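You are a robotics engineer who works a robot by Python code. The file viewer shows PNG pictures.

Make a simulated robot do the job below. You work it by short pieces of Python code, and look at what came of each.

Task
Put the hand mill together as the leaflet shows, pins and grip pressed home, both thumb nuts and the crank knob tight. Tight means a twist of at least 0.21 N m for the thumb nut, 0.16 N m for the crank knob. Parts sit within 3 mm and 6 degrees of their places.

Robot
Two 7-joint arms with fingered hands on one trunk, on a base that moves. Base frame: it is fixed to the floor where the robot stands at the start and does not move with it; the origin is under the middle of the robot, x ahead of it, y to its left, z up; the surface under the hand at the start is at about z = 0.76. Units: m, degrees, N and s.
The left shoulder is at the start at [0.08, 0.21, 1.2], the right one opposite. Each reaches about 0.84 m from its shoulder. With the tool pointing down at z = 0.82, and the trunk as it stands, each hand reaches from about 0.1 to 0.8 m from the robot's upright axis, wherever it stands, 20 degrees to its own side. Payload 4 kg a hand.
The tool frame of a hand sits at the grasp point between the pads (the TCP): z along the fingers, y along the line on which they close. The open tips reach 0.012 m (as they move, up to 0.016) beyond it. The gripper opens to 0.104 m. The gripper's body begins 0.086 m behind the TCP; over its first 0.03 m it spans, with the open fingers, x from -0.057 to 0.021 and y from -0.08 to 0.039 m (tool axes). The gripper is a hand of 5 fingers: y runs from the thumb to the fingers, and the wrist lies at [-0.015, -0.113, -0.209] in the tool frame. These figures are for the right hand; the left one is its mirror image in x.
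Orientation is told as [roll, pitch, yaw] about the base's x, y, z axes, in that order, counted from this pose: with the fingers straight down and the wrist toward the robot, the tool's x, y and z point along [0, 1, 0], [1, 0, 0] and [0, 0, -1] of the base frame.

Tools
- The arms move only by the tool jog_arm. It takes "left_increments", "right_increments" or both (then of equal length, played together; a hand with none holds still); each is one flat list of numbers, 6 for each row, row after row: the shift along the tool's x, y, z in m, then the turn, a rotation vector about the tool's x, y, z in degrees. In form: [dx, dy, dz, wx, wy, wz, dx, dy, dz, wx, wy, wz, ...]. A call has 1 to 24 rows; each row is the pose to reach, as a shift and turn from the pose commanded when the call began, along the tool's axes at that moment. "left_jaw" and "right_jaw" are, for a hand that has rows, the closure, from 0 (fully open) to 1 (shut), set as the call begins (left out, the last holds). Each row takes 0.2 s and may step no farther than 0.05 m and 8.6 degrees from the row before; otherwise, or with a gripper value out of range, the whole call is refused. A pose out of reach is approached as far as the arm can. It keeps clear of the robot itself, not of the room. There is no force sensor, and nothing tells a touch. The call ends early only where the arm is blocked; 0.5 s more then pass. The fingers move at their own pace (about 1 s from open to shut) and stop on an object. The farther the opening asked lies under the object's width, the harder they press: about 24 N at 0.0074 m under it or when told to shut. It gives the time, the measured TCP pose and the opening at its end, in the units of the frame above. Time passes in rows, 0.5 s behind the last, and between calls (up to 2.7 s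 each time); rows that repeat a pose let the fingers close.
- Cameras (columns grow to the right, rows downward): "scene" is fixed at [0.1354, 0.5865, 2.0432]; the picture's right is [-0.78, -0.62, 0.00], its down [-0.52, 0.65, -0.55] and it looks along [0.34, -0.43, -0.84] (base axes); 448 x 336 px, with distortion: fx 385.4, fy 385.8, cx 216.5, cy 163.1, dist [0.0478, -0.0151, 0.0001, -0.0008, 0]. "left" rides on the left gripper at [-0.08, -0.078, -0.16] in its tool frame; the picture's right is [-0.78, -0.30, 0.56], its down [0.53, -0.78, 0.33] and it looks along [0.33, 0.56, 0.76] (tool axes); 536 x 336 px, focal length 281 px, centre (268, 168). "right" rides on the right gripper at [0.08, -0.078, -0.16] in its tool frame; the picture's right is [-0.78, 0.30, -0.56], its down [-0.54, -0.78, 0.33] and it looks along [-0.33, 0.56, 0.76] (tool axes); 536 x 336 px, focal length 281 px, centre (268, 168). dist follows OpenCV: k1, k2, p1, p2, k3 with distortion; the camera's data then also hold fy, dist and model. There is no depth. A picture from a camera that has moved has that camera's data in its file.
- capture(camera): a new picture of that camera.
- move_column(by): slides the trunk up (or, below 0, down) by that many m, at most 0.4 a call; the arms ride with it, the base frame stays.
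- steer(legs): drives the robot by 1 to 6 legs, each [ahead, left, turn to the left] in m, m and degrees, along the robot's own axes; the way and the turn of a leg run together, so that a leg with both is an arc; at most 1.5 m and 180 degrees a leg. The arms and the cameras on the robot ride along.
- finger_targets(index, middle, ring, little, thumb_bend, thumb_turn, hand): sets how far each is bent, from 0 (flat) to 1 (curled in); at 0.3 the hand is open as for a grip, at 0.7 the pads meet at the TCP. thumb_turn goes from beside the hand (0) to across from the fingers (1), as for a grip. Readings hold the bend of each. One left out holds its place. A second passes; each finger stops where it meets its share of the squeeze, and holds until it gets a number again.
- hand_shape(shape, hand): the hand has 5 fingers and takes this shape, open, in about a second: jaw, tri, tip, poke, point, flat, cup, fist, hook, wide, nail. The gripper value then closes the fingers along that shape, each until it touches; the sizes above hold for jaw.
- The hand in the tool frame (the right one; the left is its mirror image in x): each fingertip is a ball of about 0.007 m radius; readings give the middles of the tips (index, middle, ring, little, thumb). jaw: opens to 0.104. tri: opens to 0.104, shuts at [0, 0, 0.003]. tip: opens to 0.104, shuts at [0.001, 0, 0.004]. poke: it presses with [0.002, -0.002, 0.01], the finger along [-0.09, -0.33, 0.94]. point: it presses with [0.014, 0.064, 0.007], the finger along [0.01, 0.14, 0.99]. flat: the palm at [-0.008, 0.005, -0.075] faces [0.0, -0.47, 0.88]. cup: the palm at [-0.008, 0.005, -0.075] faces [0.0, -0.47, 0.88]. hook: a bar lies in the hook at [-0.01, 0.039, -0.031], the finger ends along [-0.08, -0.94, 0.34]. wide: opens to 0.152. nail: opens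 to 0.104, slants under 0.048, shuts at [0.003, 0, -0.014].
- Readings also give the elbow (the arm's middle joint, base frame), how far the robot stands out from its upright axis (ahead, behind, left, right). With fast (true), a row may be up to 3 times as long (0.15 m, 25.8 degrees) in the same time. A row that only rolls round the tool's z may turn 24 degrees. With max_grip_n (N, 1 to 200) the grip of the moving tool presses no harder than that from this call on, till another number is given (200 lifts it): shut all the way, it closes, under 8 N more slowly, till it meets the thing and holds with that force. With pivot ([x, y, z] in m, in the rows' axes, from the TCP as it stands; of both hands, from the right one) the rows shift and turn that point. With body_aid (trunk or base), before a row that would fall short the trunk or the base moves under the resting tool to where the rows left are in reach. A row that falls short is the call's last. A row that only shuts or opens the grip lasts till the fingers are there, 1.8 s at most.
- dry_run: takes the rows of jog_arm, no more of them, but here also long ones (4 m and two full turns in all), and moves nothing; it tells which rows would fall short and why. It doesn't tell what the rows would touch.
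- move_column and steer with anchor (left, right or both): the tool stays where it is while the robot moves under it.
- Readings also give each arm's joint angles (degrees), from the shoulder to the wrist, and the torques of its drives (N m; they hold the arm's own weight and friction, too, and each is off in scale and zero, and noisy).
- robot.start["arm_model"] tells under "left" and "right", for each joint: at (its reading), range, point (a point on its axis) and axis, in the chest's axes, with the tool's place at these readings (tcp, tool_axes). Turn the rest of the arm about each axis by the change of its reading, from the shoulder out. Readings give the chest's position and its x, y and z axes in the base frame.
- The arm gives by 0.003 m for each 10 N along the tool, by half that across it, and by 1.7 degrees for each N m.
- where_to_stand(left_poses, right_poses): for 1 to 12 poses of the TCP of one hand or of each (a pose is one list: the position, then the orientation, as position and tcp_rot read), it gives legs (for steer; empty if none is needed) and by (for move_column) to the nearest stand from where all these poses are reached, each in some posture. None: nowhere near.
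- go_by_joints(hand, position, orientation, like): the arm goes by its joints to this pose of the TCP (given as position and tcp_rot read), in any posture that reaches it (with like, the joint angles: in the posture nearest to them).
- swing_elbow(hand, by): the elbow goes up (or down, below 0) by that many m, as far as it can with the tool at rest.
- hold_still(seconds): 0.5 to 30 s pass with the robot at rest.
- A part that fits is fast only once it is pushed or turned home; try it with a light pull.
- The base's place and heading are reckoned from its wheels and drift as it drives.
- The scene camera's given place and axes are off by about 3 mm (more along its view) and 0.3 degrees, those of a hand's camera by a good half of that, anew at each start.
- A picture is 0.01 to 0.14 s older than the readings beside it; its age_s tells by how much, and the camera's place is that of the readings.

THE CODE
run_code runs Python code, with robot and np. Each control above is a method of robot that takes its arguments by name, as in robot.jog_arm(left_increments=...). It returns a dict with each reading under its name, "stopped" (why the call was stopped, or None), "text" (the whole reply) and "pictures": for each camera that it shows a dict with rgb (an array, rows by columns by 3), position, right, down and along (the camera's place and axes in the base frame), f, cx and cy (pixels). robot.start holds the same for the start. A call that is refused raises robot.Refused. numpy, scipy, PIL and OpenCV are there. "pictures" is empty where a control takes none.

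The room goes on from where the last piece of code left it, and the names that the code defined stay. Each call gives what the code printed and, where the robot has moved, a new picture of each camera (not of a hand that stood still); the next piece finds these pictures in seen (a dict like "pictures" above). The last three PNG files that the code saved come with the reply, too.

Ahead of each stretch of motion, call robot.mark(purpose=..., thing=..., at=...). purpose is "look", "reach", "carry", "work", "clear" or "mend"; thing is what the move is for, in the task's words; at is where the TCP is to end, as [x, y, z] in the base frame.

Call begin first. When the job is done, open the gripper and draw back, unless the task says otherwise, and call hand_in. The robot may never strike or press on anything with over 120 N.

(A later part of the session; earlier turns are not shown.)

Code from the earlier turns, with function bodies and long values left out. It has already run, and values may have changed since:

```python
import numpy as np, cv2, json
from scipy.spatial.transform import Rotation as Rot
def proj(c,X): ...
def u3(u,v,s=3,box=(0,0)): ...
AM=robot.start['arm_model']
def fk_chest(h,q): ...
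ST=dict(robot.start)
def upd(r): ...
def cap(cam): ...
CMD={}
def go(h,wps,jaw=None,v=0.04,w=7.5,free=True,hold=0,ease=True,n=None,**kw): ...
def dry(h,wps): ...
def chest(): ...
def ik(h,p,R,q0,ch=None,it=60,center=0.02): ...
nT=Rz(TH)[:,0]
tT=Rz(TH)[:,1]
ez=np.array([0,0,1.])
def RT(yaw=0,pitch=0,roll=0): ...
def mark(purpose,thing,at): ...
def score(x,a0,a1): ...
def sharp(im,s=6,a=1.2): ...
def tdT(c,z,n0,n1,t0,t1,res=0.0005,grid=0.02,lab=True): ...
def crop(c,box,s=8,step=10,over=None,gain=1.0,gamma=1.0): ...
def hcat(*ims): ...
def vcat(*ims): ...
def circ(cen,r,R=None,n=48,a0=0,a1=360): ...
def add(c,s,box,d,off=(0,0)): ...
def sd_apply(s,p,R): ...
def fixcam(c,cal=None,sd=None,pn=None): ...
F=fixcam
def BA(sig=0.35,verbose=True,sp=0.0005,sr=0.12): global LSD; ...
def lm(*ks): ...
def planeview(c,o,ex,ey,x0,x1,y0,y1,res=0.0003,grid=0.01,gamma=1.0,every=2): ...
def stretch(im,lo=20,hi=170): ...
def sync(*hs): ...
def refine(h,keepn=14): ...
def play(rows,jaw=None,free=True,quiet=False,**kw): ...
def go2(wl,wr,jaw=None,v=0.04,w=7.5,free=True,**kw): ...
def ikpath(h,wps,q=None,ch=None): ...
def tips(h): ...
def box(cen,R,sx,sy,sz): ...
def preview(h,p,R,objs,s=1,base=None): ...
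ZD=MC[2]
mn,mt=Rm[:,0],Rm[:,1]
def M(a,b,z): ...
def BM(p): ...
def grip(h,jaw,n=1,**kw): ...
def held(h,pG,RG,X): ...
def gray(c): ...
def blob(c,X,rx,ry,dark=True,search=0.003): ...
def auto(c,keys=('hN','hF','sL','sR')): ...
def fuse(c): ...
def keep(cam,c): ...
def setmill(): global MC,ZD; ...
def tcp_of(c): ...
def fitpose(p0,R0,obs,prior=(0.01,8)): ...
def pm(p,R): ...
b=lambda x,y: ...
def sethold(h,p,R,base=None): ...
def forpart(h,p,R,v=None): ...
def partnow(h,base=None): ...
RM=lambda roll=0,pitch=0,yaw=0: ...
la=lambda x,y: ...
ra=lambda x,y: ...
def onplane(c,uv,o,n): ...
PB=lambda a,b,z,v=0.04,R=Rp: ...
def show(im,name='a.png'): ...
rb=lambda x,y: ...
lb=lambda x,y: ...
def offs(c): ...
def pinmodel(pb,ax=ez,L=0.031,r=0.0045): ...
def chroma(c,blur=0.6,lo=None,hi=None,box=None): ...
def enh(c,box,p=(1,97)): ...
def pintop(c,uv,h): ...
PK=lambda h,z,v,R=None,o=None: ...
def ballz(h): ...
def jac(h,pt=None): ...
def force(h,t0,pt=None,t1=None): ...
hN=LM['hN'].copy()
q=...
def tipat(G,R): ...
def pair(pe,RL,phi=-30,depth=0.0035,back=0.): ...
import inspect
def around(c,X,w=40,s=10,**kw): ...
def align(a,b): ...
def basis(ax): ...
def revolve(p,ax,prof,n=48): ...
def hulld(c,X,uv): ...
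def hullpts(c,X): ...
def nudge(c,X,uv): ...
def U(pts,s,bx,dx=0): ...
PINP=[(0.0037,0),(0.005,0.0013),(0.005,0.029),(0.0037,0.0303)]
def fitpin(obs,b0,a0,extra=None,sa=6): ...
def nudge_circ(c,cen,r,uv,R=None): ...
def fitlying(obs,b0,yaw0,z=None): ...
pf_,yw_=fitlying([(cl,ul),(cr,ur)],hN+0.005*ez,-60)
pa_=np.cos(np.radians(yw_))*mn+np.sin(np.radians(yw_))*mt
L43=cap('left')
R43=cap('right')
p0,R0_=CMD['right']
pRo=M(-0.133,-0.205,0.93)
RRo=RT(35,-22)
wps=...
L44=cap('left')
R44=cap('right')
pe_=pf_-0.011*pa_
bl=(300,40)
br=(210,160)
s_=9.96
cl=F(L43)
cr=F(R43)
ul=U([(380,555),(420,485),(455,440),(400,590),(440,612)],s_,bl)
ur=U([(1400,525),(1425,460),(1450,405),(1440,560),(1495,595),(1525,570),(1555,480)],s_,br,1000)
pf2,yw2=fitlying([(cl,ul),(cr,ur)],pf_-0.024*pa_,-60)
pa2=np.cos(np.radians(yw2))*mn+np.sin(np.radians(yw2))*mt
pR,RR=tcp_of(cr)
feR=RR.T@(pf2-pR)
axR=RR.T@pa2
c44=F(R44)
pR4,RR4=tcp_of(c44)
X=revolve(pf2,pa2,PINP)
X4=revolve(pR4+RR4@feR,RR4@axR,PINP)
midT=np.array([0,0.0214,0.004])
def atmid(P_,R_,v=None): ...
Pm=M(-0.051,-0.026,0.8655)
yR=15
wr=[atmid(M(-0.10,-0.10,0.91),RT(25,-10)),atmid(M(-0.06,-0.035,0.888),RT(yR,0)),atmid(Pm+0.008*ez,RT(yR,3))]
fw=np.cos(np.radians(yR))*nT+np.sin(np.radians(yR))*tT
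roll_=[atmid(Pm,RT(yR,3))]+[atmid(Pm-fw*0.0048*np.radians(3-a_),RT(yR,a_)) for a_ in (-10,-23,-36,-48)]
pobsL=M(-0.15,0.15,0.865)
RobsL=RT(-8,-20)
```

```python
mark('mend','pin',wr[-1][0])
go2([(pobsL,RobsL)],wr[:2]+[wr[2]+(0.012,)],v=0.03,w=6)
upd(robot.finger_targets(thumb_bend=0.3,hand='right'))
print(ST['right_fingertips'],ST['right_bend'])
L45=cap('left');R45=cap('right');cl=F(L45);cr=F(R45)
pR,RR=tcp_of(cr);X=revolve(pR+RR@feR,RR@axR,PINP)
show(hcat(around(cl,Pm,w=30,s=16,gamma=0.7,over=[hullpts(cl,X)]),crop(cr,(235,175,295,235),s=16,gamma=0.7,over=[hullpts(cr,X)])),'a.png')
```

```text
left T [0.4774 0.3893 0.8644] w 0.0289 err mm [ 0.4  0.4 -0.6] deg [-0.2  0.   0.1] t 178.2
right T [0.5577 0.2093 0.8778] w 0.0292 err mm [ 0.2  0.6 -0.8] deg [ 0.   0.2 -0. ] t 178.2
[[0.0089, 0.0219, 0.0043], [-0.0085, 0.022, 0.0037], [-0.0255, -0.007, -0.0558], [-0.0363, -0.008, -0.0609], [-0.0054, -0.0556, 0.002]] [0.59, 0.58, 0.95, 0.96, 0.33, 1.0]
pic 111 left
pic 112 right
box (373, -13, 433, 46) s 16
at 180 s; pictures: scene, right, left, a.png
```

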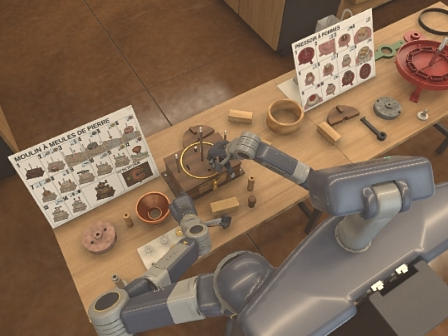

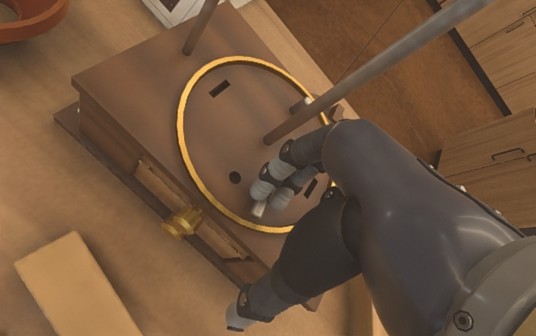

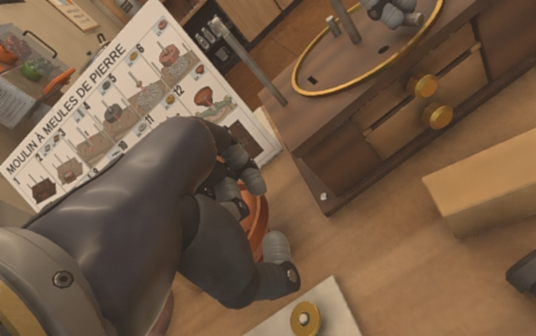

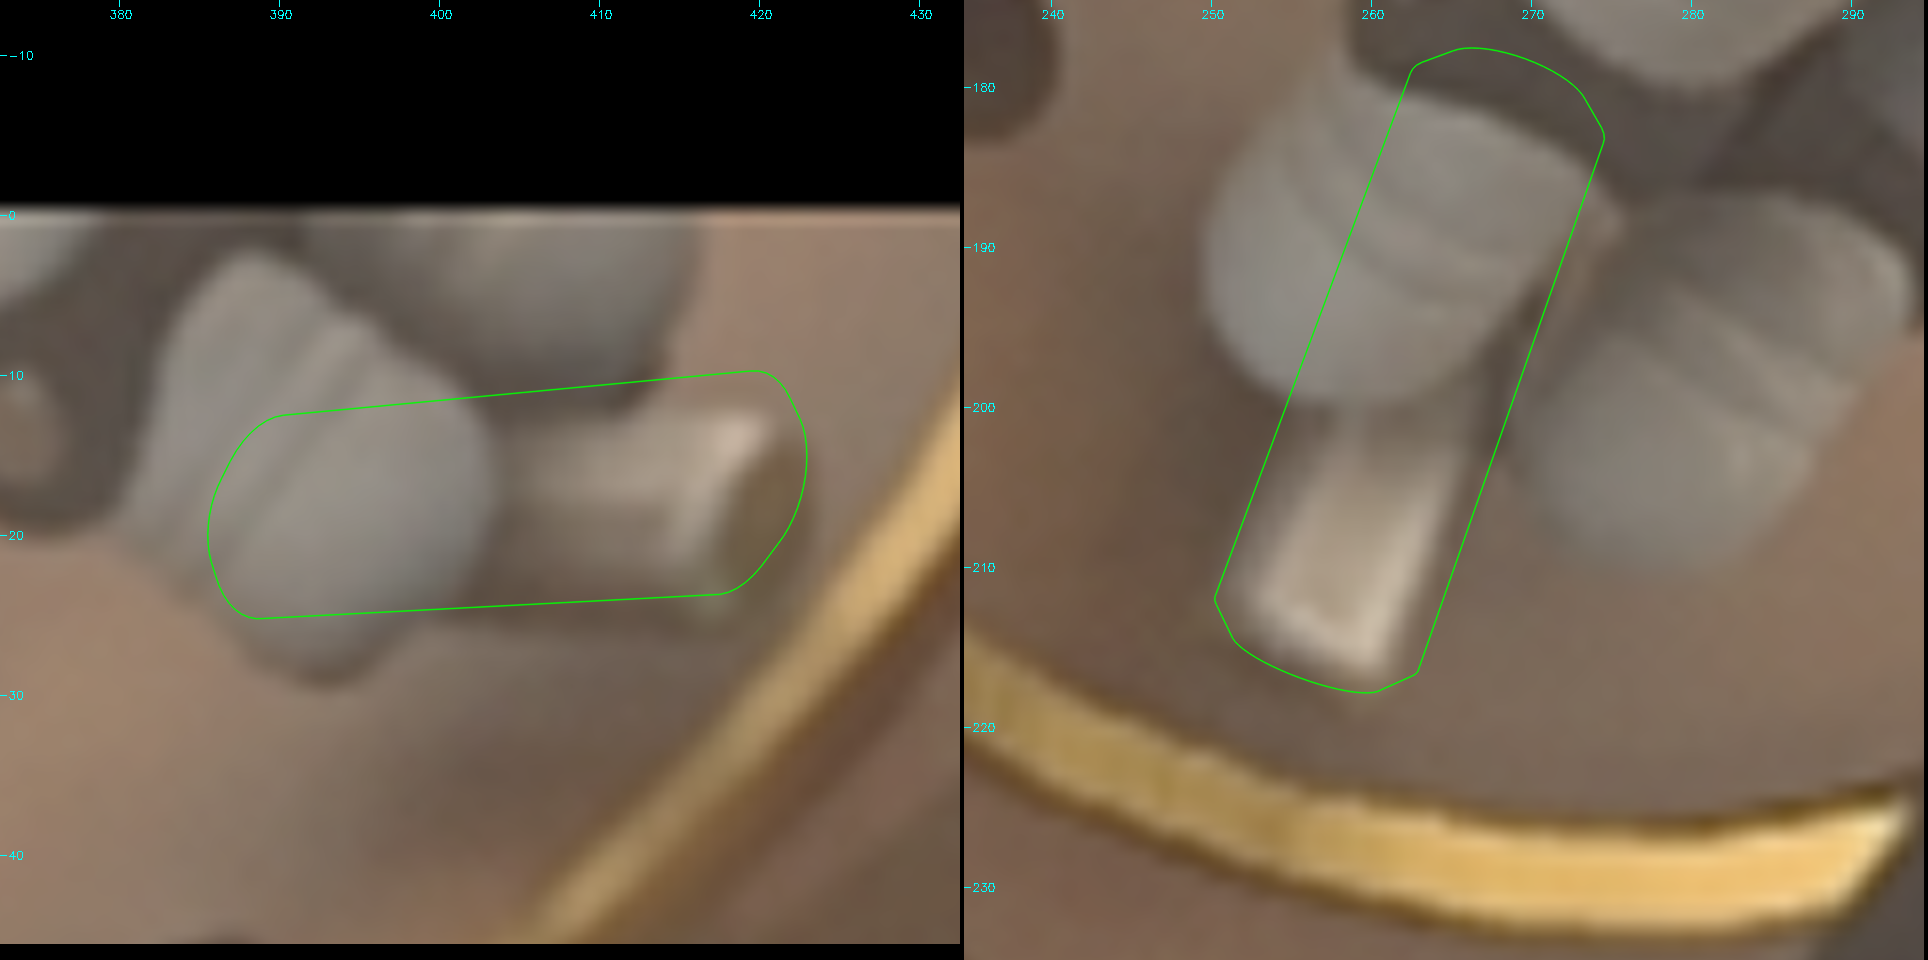

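```python
Pm=M(-0.047,-0.024,0.8652)
T0=np.array(ST['right_joint torques'])
roll_=[atmid(Pm+0.002*ez,RT(yR,3),0.004),atmid(Pm,RT(yR,1),0.003)]+[atmid(Pm-fw*0.0048*np.radians(1-a_),RT(yR,a_),0.02) for a_ in (-10,-23,-36,-49)]
mark('mend','pin',roll_[-1][0])
go('right',roll_,v=0.01,w=4,free=False)
print(ST['right_fingertips'],ST['right_bend'])
L46=cap('left');R46=cap('right');cl=F(L46);cr=F(R46)
show(hcat(crop(cl,(375,0,435,60),s=16,gamma=0.7),crop(cr,(235,175,295,235),s=16,gamma=0.7)),'a.png')
```

```text
right T [0.5624 0.2113 0.8523] w 0.0668 err mm [1.  0.7 0.6] deg [-0.2  0.2 -0.4] t 183.6
[[0.0089, 0.0219, 0.0043], [-0.0088, 0.0236, 0.0059], [-0.0255, -0.007, -0.0558], [-0.0363, -0.008, -0.0609], [-0.0068, -0.0587, 0.0011]] [0.58, 0.57, 0.95, 0.96, 0.33, 1.0]
pic 113 left
pic 114 right
at 184 s; pictures: scene, right, a.png
```

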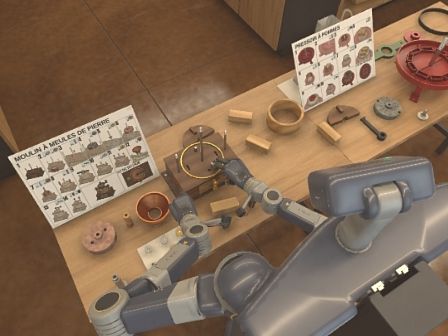

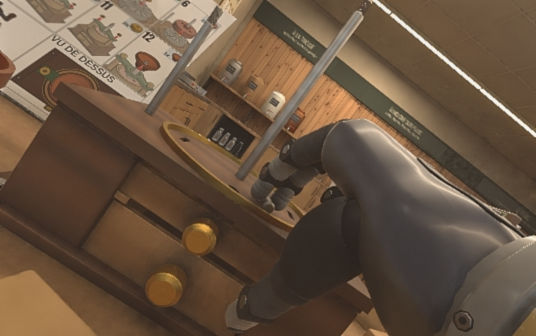

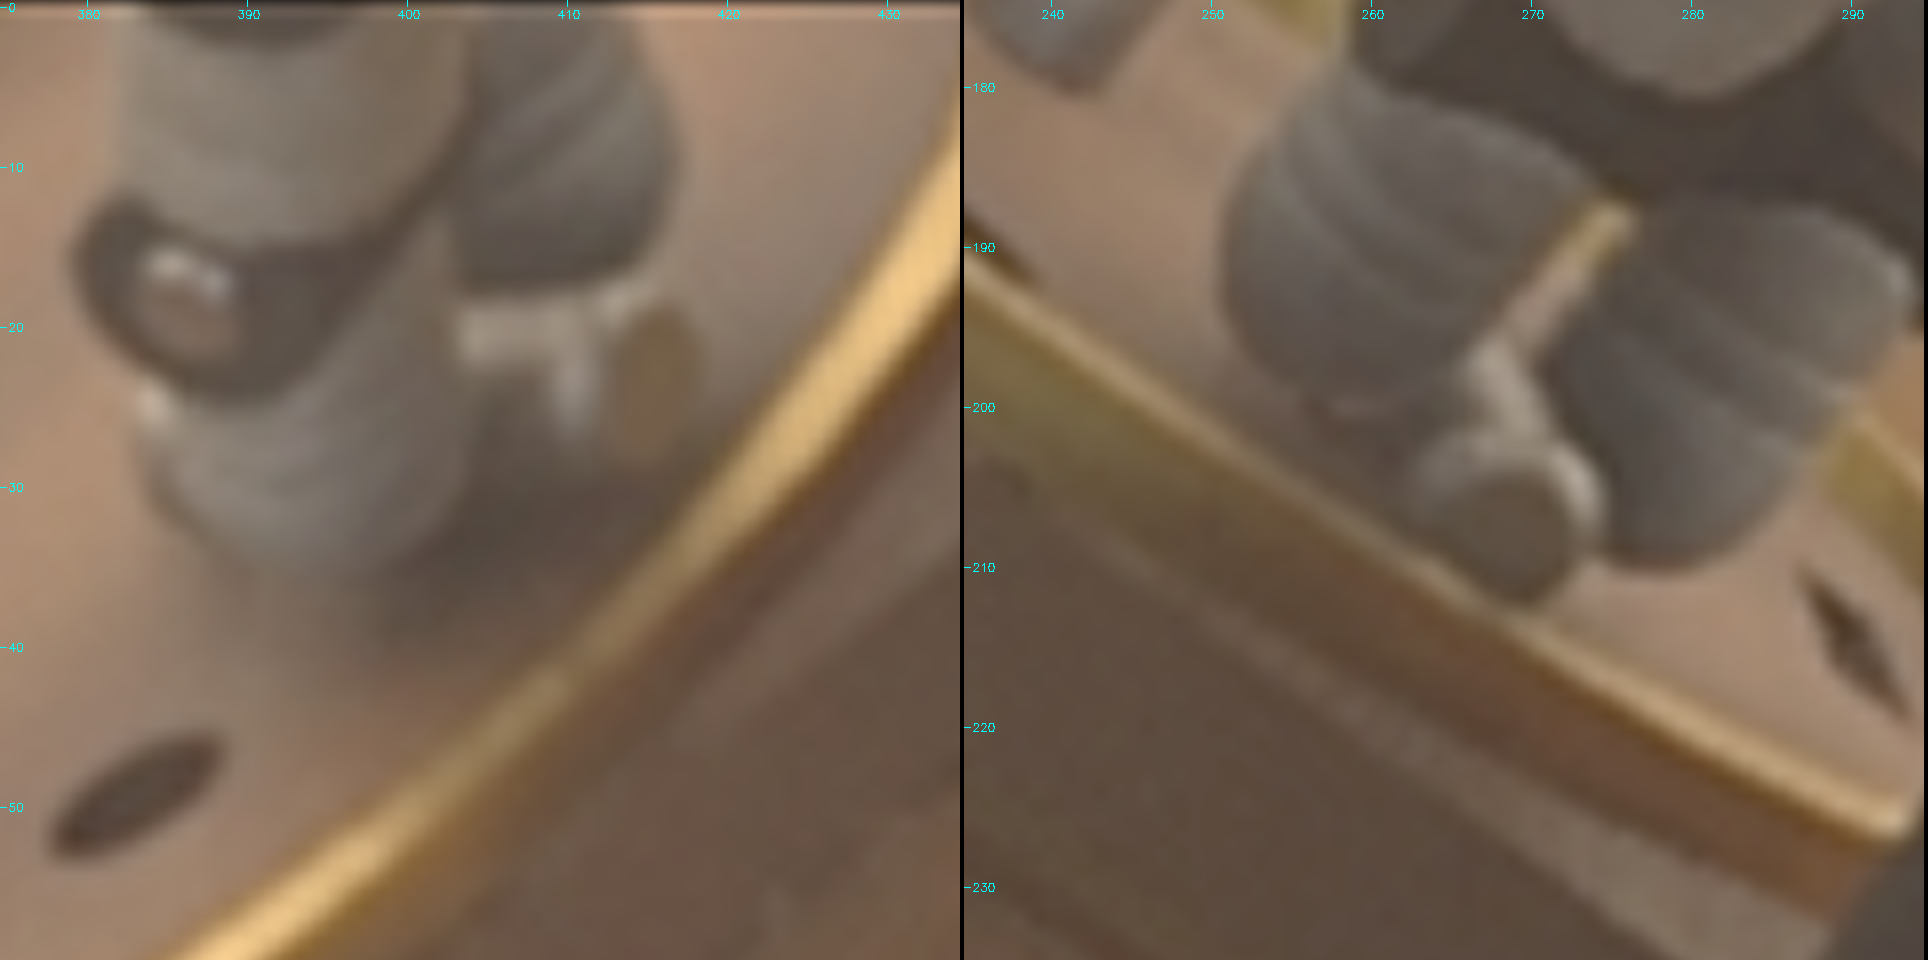

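```python
p0,R0_=CMD['right'];P0=p0+R0_@midT
wps=[(p0+0.004*ez,R0_,0.004),atmid(P0+0.014*ez,RT(yR,-30)),atmid(M(-0.048,-0.018,0.886),RT(0,-8)),(M(-0.066,-0.002,0.891),RT(-32,0)),(M(-0.0525,0.0035,0.891),RT(-60,0))]
pobsL=M(-0.145,0.125,0.875);RobsL=RT(-6,-26)
ikpath('right',wps)
mark('mend','pin',wps[-1][0])
go('right',wps[:2],v=0.012,w=5,free=False)
R47=cap('right')
show(crop(F(R47),(235,175,295,235),s=12,gamma=0.7),'a.png')
print(ST['right_fingertips'])
```

```text
right [0.5614 0.2106 0.8557] [ 15.   0. -41.  87. -82. -12.  83.] err 0.0 0.0 elbow [0.07 0.   0.9 ]
right [0.5581 0.2097 0.872 ] [ 18.  12. -49.  96. -17. -41.  28.] err 0.0 0.0 elbow [ 0.13 -0.02  0.9 ]
right [0.5592 0.2221 0.887 ] [ -6.  32. -34.  88. -11. -80.  40.] err 0.0 0.0 elbow [0.23 0.02 0.94]
right [0.5627 0.2379 0.891 ] [-33.  43.  -5.  69. -31. -97.  62.] err 0.0 0.0 elbow [0.25 0.11 0.97]
right [0.5762 0.2436 0.891 ] [-46.  58.  23.  45. -57. -98.  84.] err 0.0 0.0 elbow [0.25 0.19 1.03]
right T [0.5564 0.2096 0.8704] w 0.0669 err mm [-1.7 -0.1 -1.6] deg [-0.1  0.2  0. ] t 185.6
pic 115 right
[[0.0063, 0.0221, 0.0045], [-0.0088, 0.0236, 0.0059], [-0.0255, -0.007, -0.0558], [-0.0363, -0.008, -0.0609], [-0.0068, -0.0587, 0.0011]]
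at 186 s; pictures: scene, right, a.png
```

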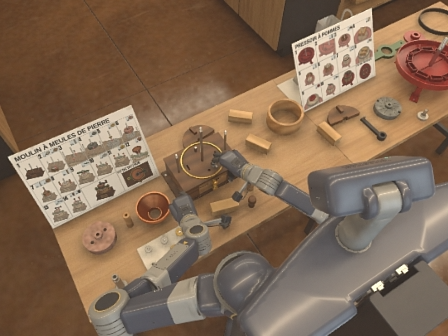

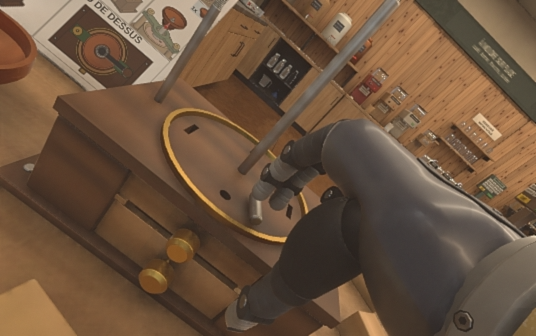

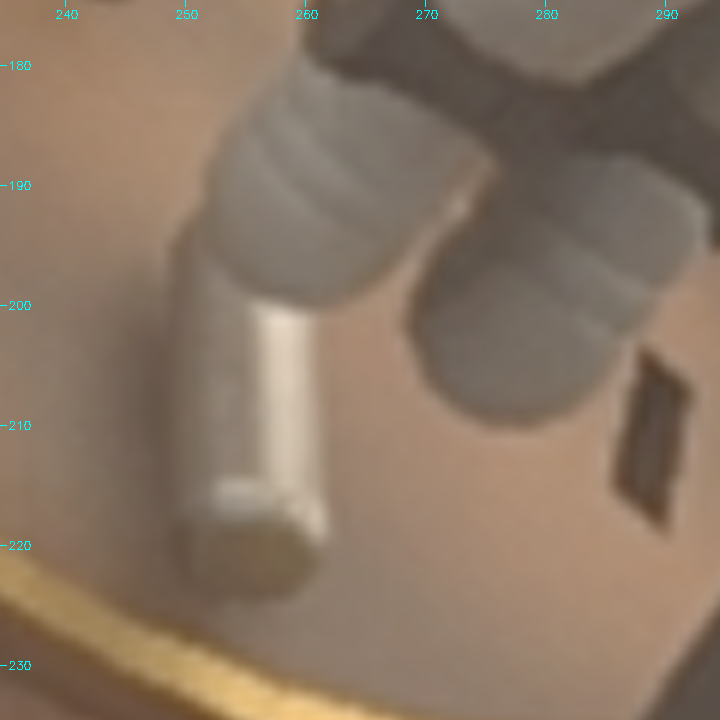

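```python
L47=cap('left');cl=F(L47);cr=F(R47)
show(hcat(crop(cl,(372,0,432,60),s=16,gamma=0.7),crop(cr,(216,175,276,235),s=16,gamma=0.7)),'a.png')
print(proj(cl,hN),proj(cr,hN))
```

```text
pic 116 left
[382.2744  48.7184] [225.4845 192.2015]
at 186 s; pictures: a.png
```

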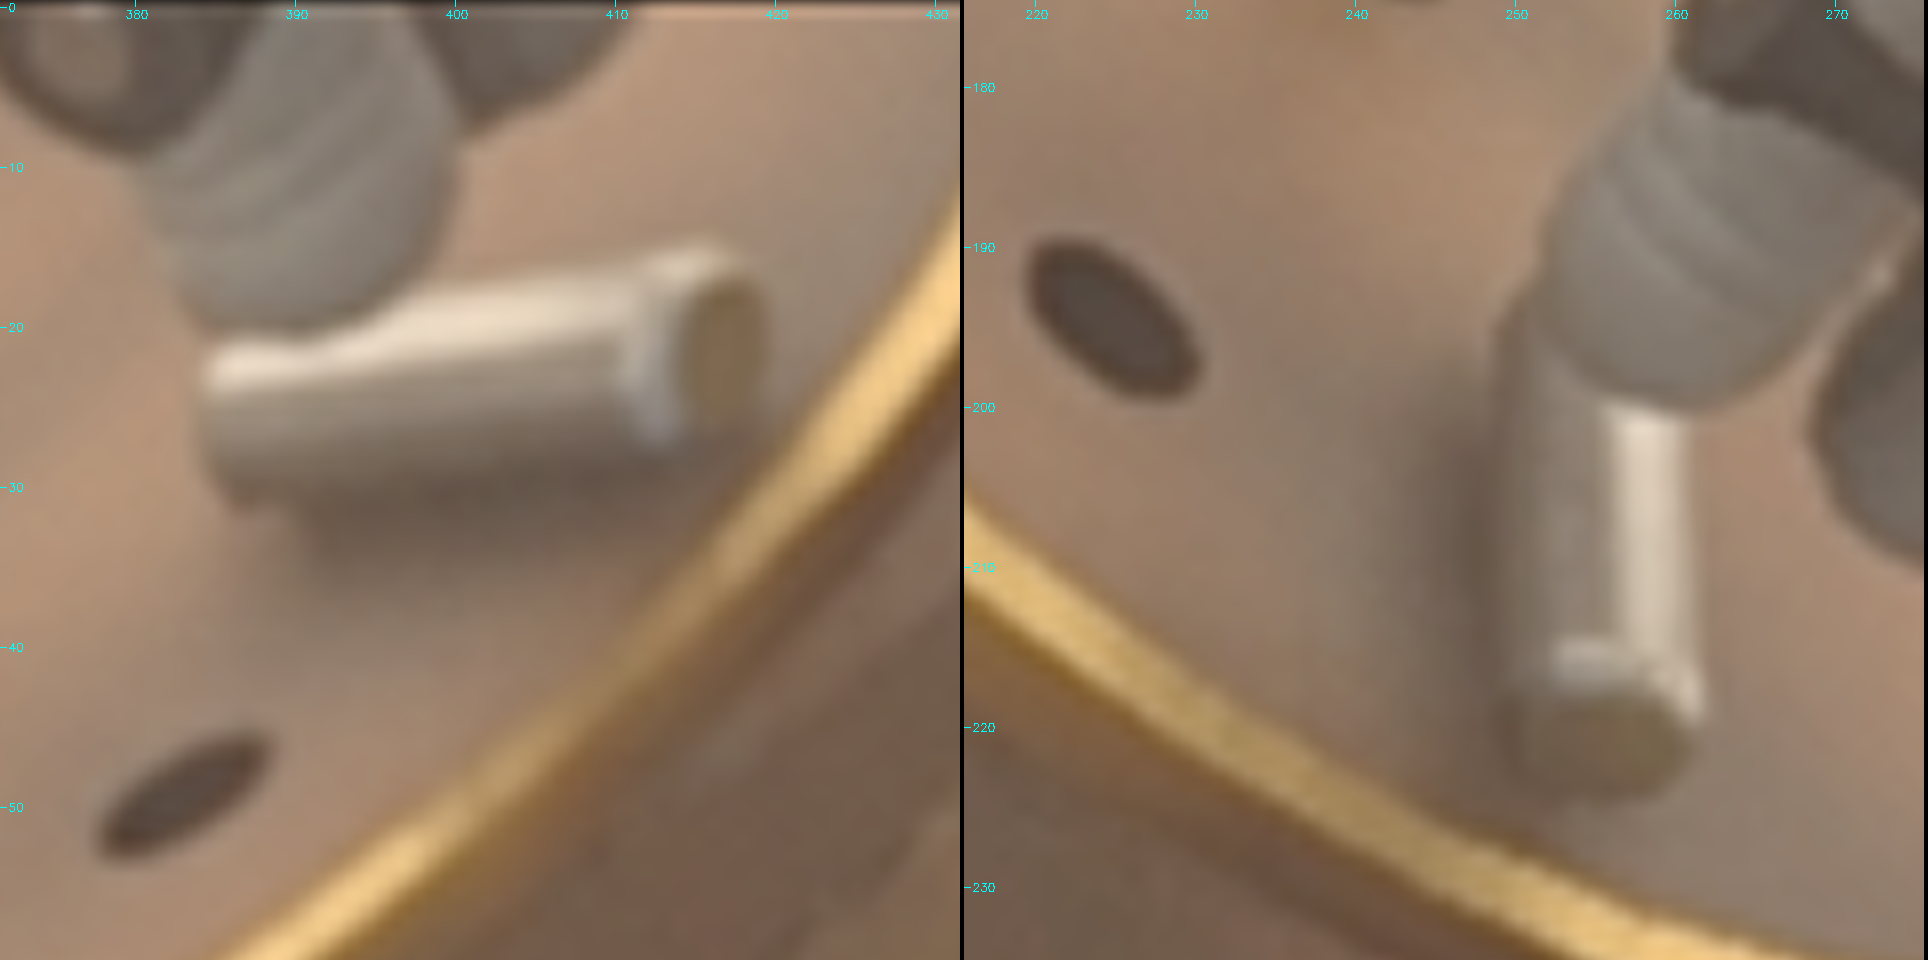

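```python
bl=(372,0);br=(216,175)
cl=nudge(F(L47),hN,u3(185,795,16,bl));cr=nudge(F(R47),hN,u3(1113-964,320,16,br))
ul=U([(420,290),(600,265),(710,240),(200,400),(215,480),(245,512),(400,485),(600,460),(770,340)],16,bl)
ur=U([(1495,350),(1498,550),(1503,740),(1685,430),(1700,690),(1600,805),(1680,775)],16,br,964)
pf3,yw3=fitlying([(cl,ul),(cr,ur)],M(-0.063,-0.028,ZD+0.005),15)
pa3=np.cos(np.radians(yw3))*mn+np.sin(np.radians(yw3))*mt
print(BM(pf3),yw3,BM(pf3+0.0303*pa3))
X=revolve(pf3,pa3,PINP)
show(hcat(crop(cl,(372,0,432,60),s=16,gamma=0.7,over=[hullpts(cl,X)]),crop(cr,(216,175,276,235),s=16,gamma=0.7,over=[hullpts(cr,X)])),'a.png')
pR,RR=tcp_of(F(R47));print(BM(pR+RR@midT),BM(pR),BM(CMD['right'][0]))
c_=F(R46);pR,RR=tcp_of(c_);print('R46 mid',BM(pR+RR@midT))
print(hN,ZD)
```

```text
[ 1.2 -0.2  0.6  1.9  0.8  0.8 -0.9 -0.2  0.9 -0.9  0.1  0.8  0.4 -1.4
  1.1  0.1  0.4 -0.3  1.1]
[-0.0584 -0.0297  0.859 ] 19.416443931107345 [-0.0299 -0.0197  0.859 ]
[-0.0523 -0.0253  0.8777] [-0.0722 -0.0304  0.8705] [-0.071  -0.0301  0.872 ]
R46 mid [-0.0513 -0.0247  0.8661]
[0.6264 0.0223 0.8541] 0.8534955392889967
at 186 s; pictures: a.png
```

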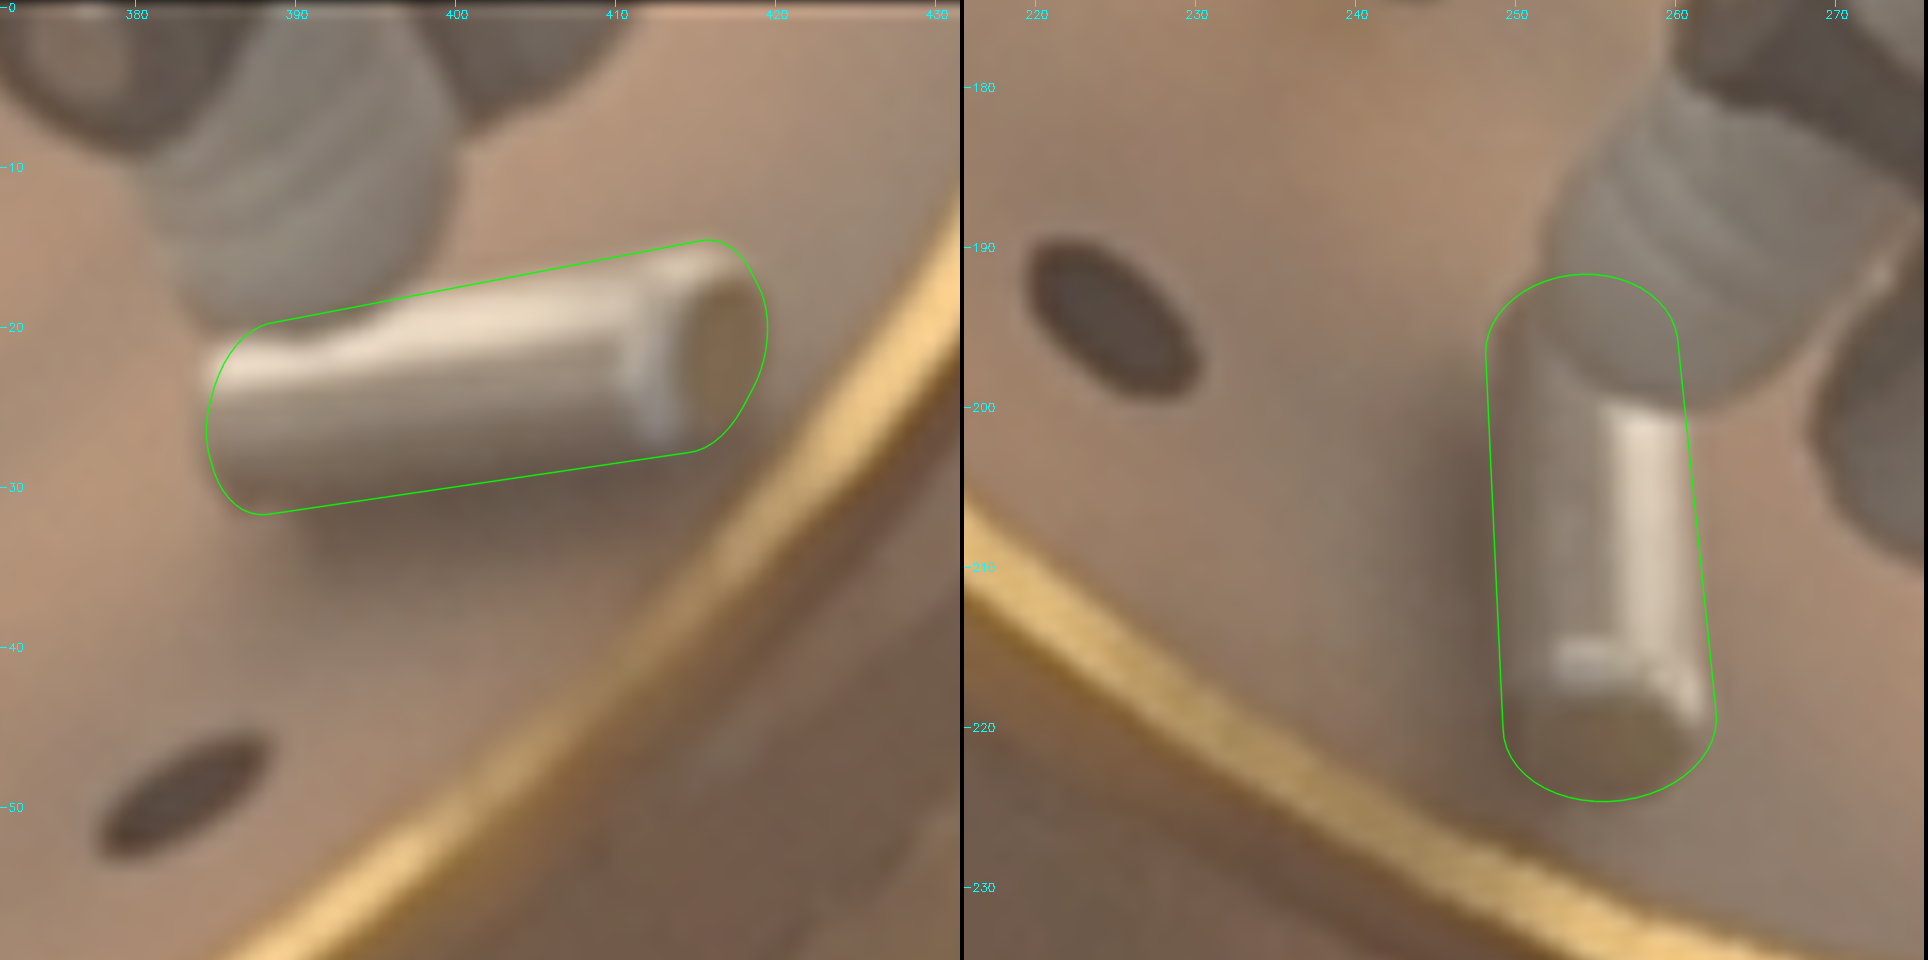

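```python
def RH(phi,el=0):
    """right hand level, index side down, heading phi in the mill frame"""
    z=np.cos(np.radians(phi))*mn+np.sin(np.radians(phi))*mt;x=-ez;R=np.c_[x,np.cross(z,x),z]
    return R@Rot.from_euler('y',el,degrees=True).as_matrix()
pinchT=np.array([0.0022,-0.001,-0.0125])
q0=np.array(ST['right_joint angles'])
for phi in (-40,-30,-20,-10,0,40):
    R_=RH(phi);p_=hN+0.021*ez-R_@pinchT
    print('phi',phi,'cam',BM(p_+R_@[0.08,-0.078,-0.16]).round(3))
    for qs in ([20,40,-60,90,-60,-40,-30],[40,70,-110,90,0,-40,-50],[30,40,-70,90,90,40,-150]):
        out=ik('right',p_,R_,np.array(qs,float));print('   ',[np.round(o,2) if np.ndim(o) else round(float(o),4) for o in out])
cs=F(cap('scene'))
show(tdT(cs,0.79,0.33,0.62,0.05,0.5,res=0.0004),'a.png')
show(tdT(F(L47),0.793,0.33,0.62,0.05,0.5,res=0.0004),'b.png')
show(crop(cs,(190,125,300,215),s=12),'c.png')
```

```text
phi -40 cam [-0.212  0.036  0.797]
    [array([ -8.4 ,  27.3 , -59.75,  63.85, -71.47, -63.74,  11.84]), 0.0006, 0.0004, array([[ 0.09, -0.02,  1.27],
       [ 0.09, -0.02,  1.2 ],
       [ 0.13, -0.03,  1.12],
       [ 0.21, -0.06,  0.93],
       [ 0.28,  0.01,  0.93],
       [ 0.43,  0.14,  0.89],
       [ 0.49,  0.11,  0.89]])]
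    [array([ -1.72,  38.56, -84.5 ,  63.85, -54.42, -74.28,  17.59]), 0.0008, 0.0007, array([[ 0.09, -0.02,  1.27],
       [ 0.09, -0.02,  1.2 ],
       [ 0.14, -0.04,  1.13],
       [ 0.26, -0.1 ,  0.97],
       [ 0.31, -0.02,  0.95],
       [ 0.43,  0.14,  0.89],
       [ 0.49,  0.11,  0.89]])]
    [array([  -2.97,   34.15,  -76.28,   63.87,  119.15,   70.47, -164.95]), 0.0175, 0.0027, array([[ 0.09, -0.02,  1.27],
       [ 0.09, -0.02,  1.2 ],
       [ 0.13, -0.04,  1.13],
       [ 0.24, -0.09,  0.95],
       [ 0.3 , -0.01,  0.94],
       [ 0.43,  0.14,  0.89],
       [ 0.49,  0.11,  0.89]])]
phi -30 cam [-0.216  0.007  0.797]
    [array([  5.24,  23.13, -67.42,  70.8 , -76.12, -50.21,  11.99]), 0.0005, 0.0004, array([[ 0.09, -0.02,  1.27],
       [ 0.09, -0.02,  1.2 ],
       [ 0.12, -0.04,  1.12],
       [ 0.18, -0.08,  0.92],
       [ 0.25, -0.02,  0.92],
       [ 0.41,  0.1 ,  0.89],
       [ 0.48,  0.08,  0.89]])]
    [array([ 10.32,  36.53, -91.2 ,  70.81, -60.14, -62.87,  18.06]), 0.0007, 0.0006, array([[ 0.09, -0.02,  1.27],
       [ 0.09, -0.02,  1.2 ],
       [ 0.13, -0.05,  1.13],
       [ 0.23, -0.13,  0.96],
       [ 0.28, -0.05,  0.95],
       [ 0.41,  0.1 ,  0.89],
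       [ 0.48,  0.08,  0.89]])]
    [array([   9.96,   31.65,  -83.99,   70.82,  114.22,   58.48, -164.52]), 0.0076, 0.0033, array([[ 0.09, -0.02,  1.27],
       [ 0.09, -0.02,  1.2 ],
       [ 0.13, -0.04,  1.12],
       [ 0.21, -0.12,  0.94],
       [ 0.27, -0.04,  0.94],
       [ 0.41,  0.1 ,  0.89],
       [ 0.48,  0.08,  0.89]])]
phi -20 cam [-0.215 -0.022  0.797]
    [array([ 19.33,  20.24, -74.39,  75.43, -82.5 , -34.77,  14.79]), 0.0007, 0.0006, array([[ 0.09, -0.02,  1.27],
       [ 0.09, -0.02,  1.2 ],
       [ 0.11, -0.04,  1.12],
       [ 0.15, -0.1 ,  0.92],
       [ 0.23, -0.04,  0.92],
       [ 0.4 ,  0.06,  0.89],
       [ 0.47,  0.06,  0.89]])]
    [array([ 21.92,  35.28, -96.42,  75.43, -67.18, -49.35,  20.66]), 0.0009, 0.0008, array([[ 0.09, -0.02,  1.27],
       [ 0.09, -0.02,  1.2 ],
       [ 0.12, -0.06,  1.13],
       [ 0.2 , -0.15,  0.96],
       [ 0.26, -0.08,  0.95],
       [ 0.4 ,  0.06,  0.89],
       [ 0.47,  0.06,  0.89]])]
    [array([  22.26,   33.32,  -94.13,   75.45,  110.93,   47.49, -160.34]), 0.0082, 0.0033, array([[ 0.09, -0.02,  1.27],
       [ 0.09, -0.02,  1.2 ],
       [ 0.12, -0.05,  1.13],
       [ 0.2 , -0.15,  0.95],
       [ 0.26, -0.07,  0.94],
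       [ 0.4 ,  0.06,  0.89],
       [ 0.47,  0.06,  0.89]])]
phi -10 cam [-0.208 -0.05   0.797]
    [array([ 33.11,  24.36, -87.42,  77.71, -88.46, -24.29,  25.24]), 0.0013, 0.0012, array([[ 0.09, -0.02,  1.27],
       [ 0.09, -0.02,  1.2 ],
       [ 0.11, -0.05,  1.12],
       [ 0.14, -0.13,  0.93],
       [ 0.22, -0.08,  0.93],
       [ 0.4 ,  0.02,  0.89],
       [ 0.47,  0.03,  0.89]])]
    [array([  31.16,   37.03, -101.62,   77.71,  -75.57,  -36.88,   28.71]), 0.0013, 0.0013, array([[ 0.09, -0.02,  1.27],
       [ 0.09, -0.02,  1.2 ],
       [ 0.12, -0.06,  1.13],
       [ 0.19, -0.18,  0.96],
       [ 0.25, -0.1 ,  0.95],
       [ 0.4 ,  0.02,  0.89],
       [ 0.47,  0.03,  0.89]])]
    [array([  19.15,   11.11,  -56.7 ,   77.73,   65.47,   10.66, -145.64]), 0.0272, 0.0029, array([[ 0.09, -0.02,  1.27],
       [ 0.09, -0.02,  1.2 ],
       [ 0.1 , -0.03,  1.11],
       [ 0.11, -0.06,  0.9 ],
       [ 0.2 , -0.03,  0.91],
       [ 0.4 ,  0.02,  0.89],
       [ 0.47,  0.03,  0.89]])]
phi 0 cam [-0.197 -0.077  0.797]
    [array([ 24.11,  10.66, -53.83,  77.63, -47.94,  10.66, -33.84]), 0.0005, 0.0005, array([[ 0.09, -0.02,  1.27],
       [ 0.09, -0.02,  1.2 ],
       [ 0.1 , -0.03,  1.11],
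       [ 0.11, -0.06,  0.9 ],
       [ 0.2 , -0.05,  0.91],
       [ 0.4 , -0.02,  0.89],
       [ 0.47,  0.  ,  0.89]])]
    [array([  35.28,   44.13, -108.45,   77.62,  -87.1 ,  -30.45,   46.7 ]), 0.0015, 0.0021, array([[ 0.09, -0.02,  1.27],
       [ 0.09, -0.02,  1.2 ],
       [ 0.12, -0.07,  1.14],
       [ 0.19, -0.21,  0.99],
       [ 0.26, -0.14,  0.97],
       [ 0.4 , -0.02,  0.89],
       [ 0.47,  0.  ,  0.89]])]
    [array([  40.16,   25.27,  -88.41,   77.65,   55.22,   11.95, -118.91]), 0.0006, 0.0002, array([[ 0.09, -0.02,  1.27],
       [ 0.09, -0.02,  1.2 ],
       [ 0.1 , -0.05,  1.12],
       [ 0.13, -0.14,  0.93],
       [ 0.22, -0.09,  0.93],
       [ 0.4 , -0.02,  0.89],
       [ 0.47,  0.  ,  0.89]])]
phi 40 cam [-0.113 -0.154  0.797]
    [array([ 29.74,  38.42, -68.47,  53.6 , -42.09,  57.23, -19.49]), 0.0007, 0.0006, array([[ 0.09, -0.02,  1.27],
       [ 0.09, -0.02,  1.2 ],
       [ 0.12, -0.06,  1.13],
       [ 0.19, -0.17,  0.96],
       [ 0.28, -0.16,  0.95],
       [ 0.48, -0.15,  0.89],
       [ 0.52, -0.09,  0.89]])]
    [array([ 32.22,  51.02, -95.74,  53.61,  -8.35,  51.77, -33.63]), 0.0007, 0.0006, array([[ 0.09, -0.02,  1.27],
       [ 0.09, -0.02,  1.2 ],
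       [ 0.13, -0.08,  1.14],
       [ 0.21, -0.22,  1.01],
       [ 0.3 , -0.18,  0.98],
       [ 0.48, -0.15,  0.89],
       [ 0.52, -0.09,  0.89]])]
    [array([   8.38,   25.08,  -17.81,   65.09,   90.  ,  -67.24, -171.5 ]), 11.6216, 9.9813, array([[ 0.09, -0.02,  1.27],
       [ 0.09, -0.02,  1.2 ],
       [ 0.12, -0.04,  1.12],
       [ 0.18, -0.08,  0.92],
       [ 0.27, -0.1 ,  0.94],
       [ 0.47, -0.14,  0.94],
       [ 0.51, -0.08,  0.93]])]
pic 117 scene
at 186 s; pictures: a.png, b.png, c.png
```

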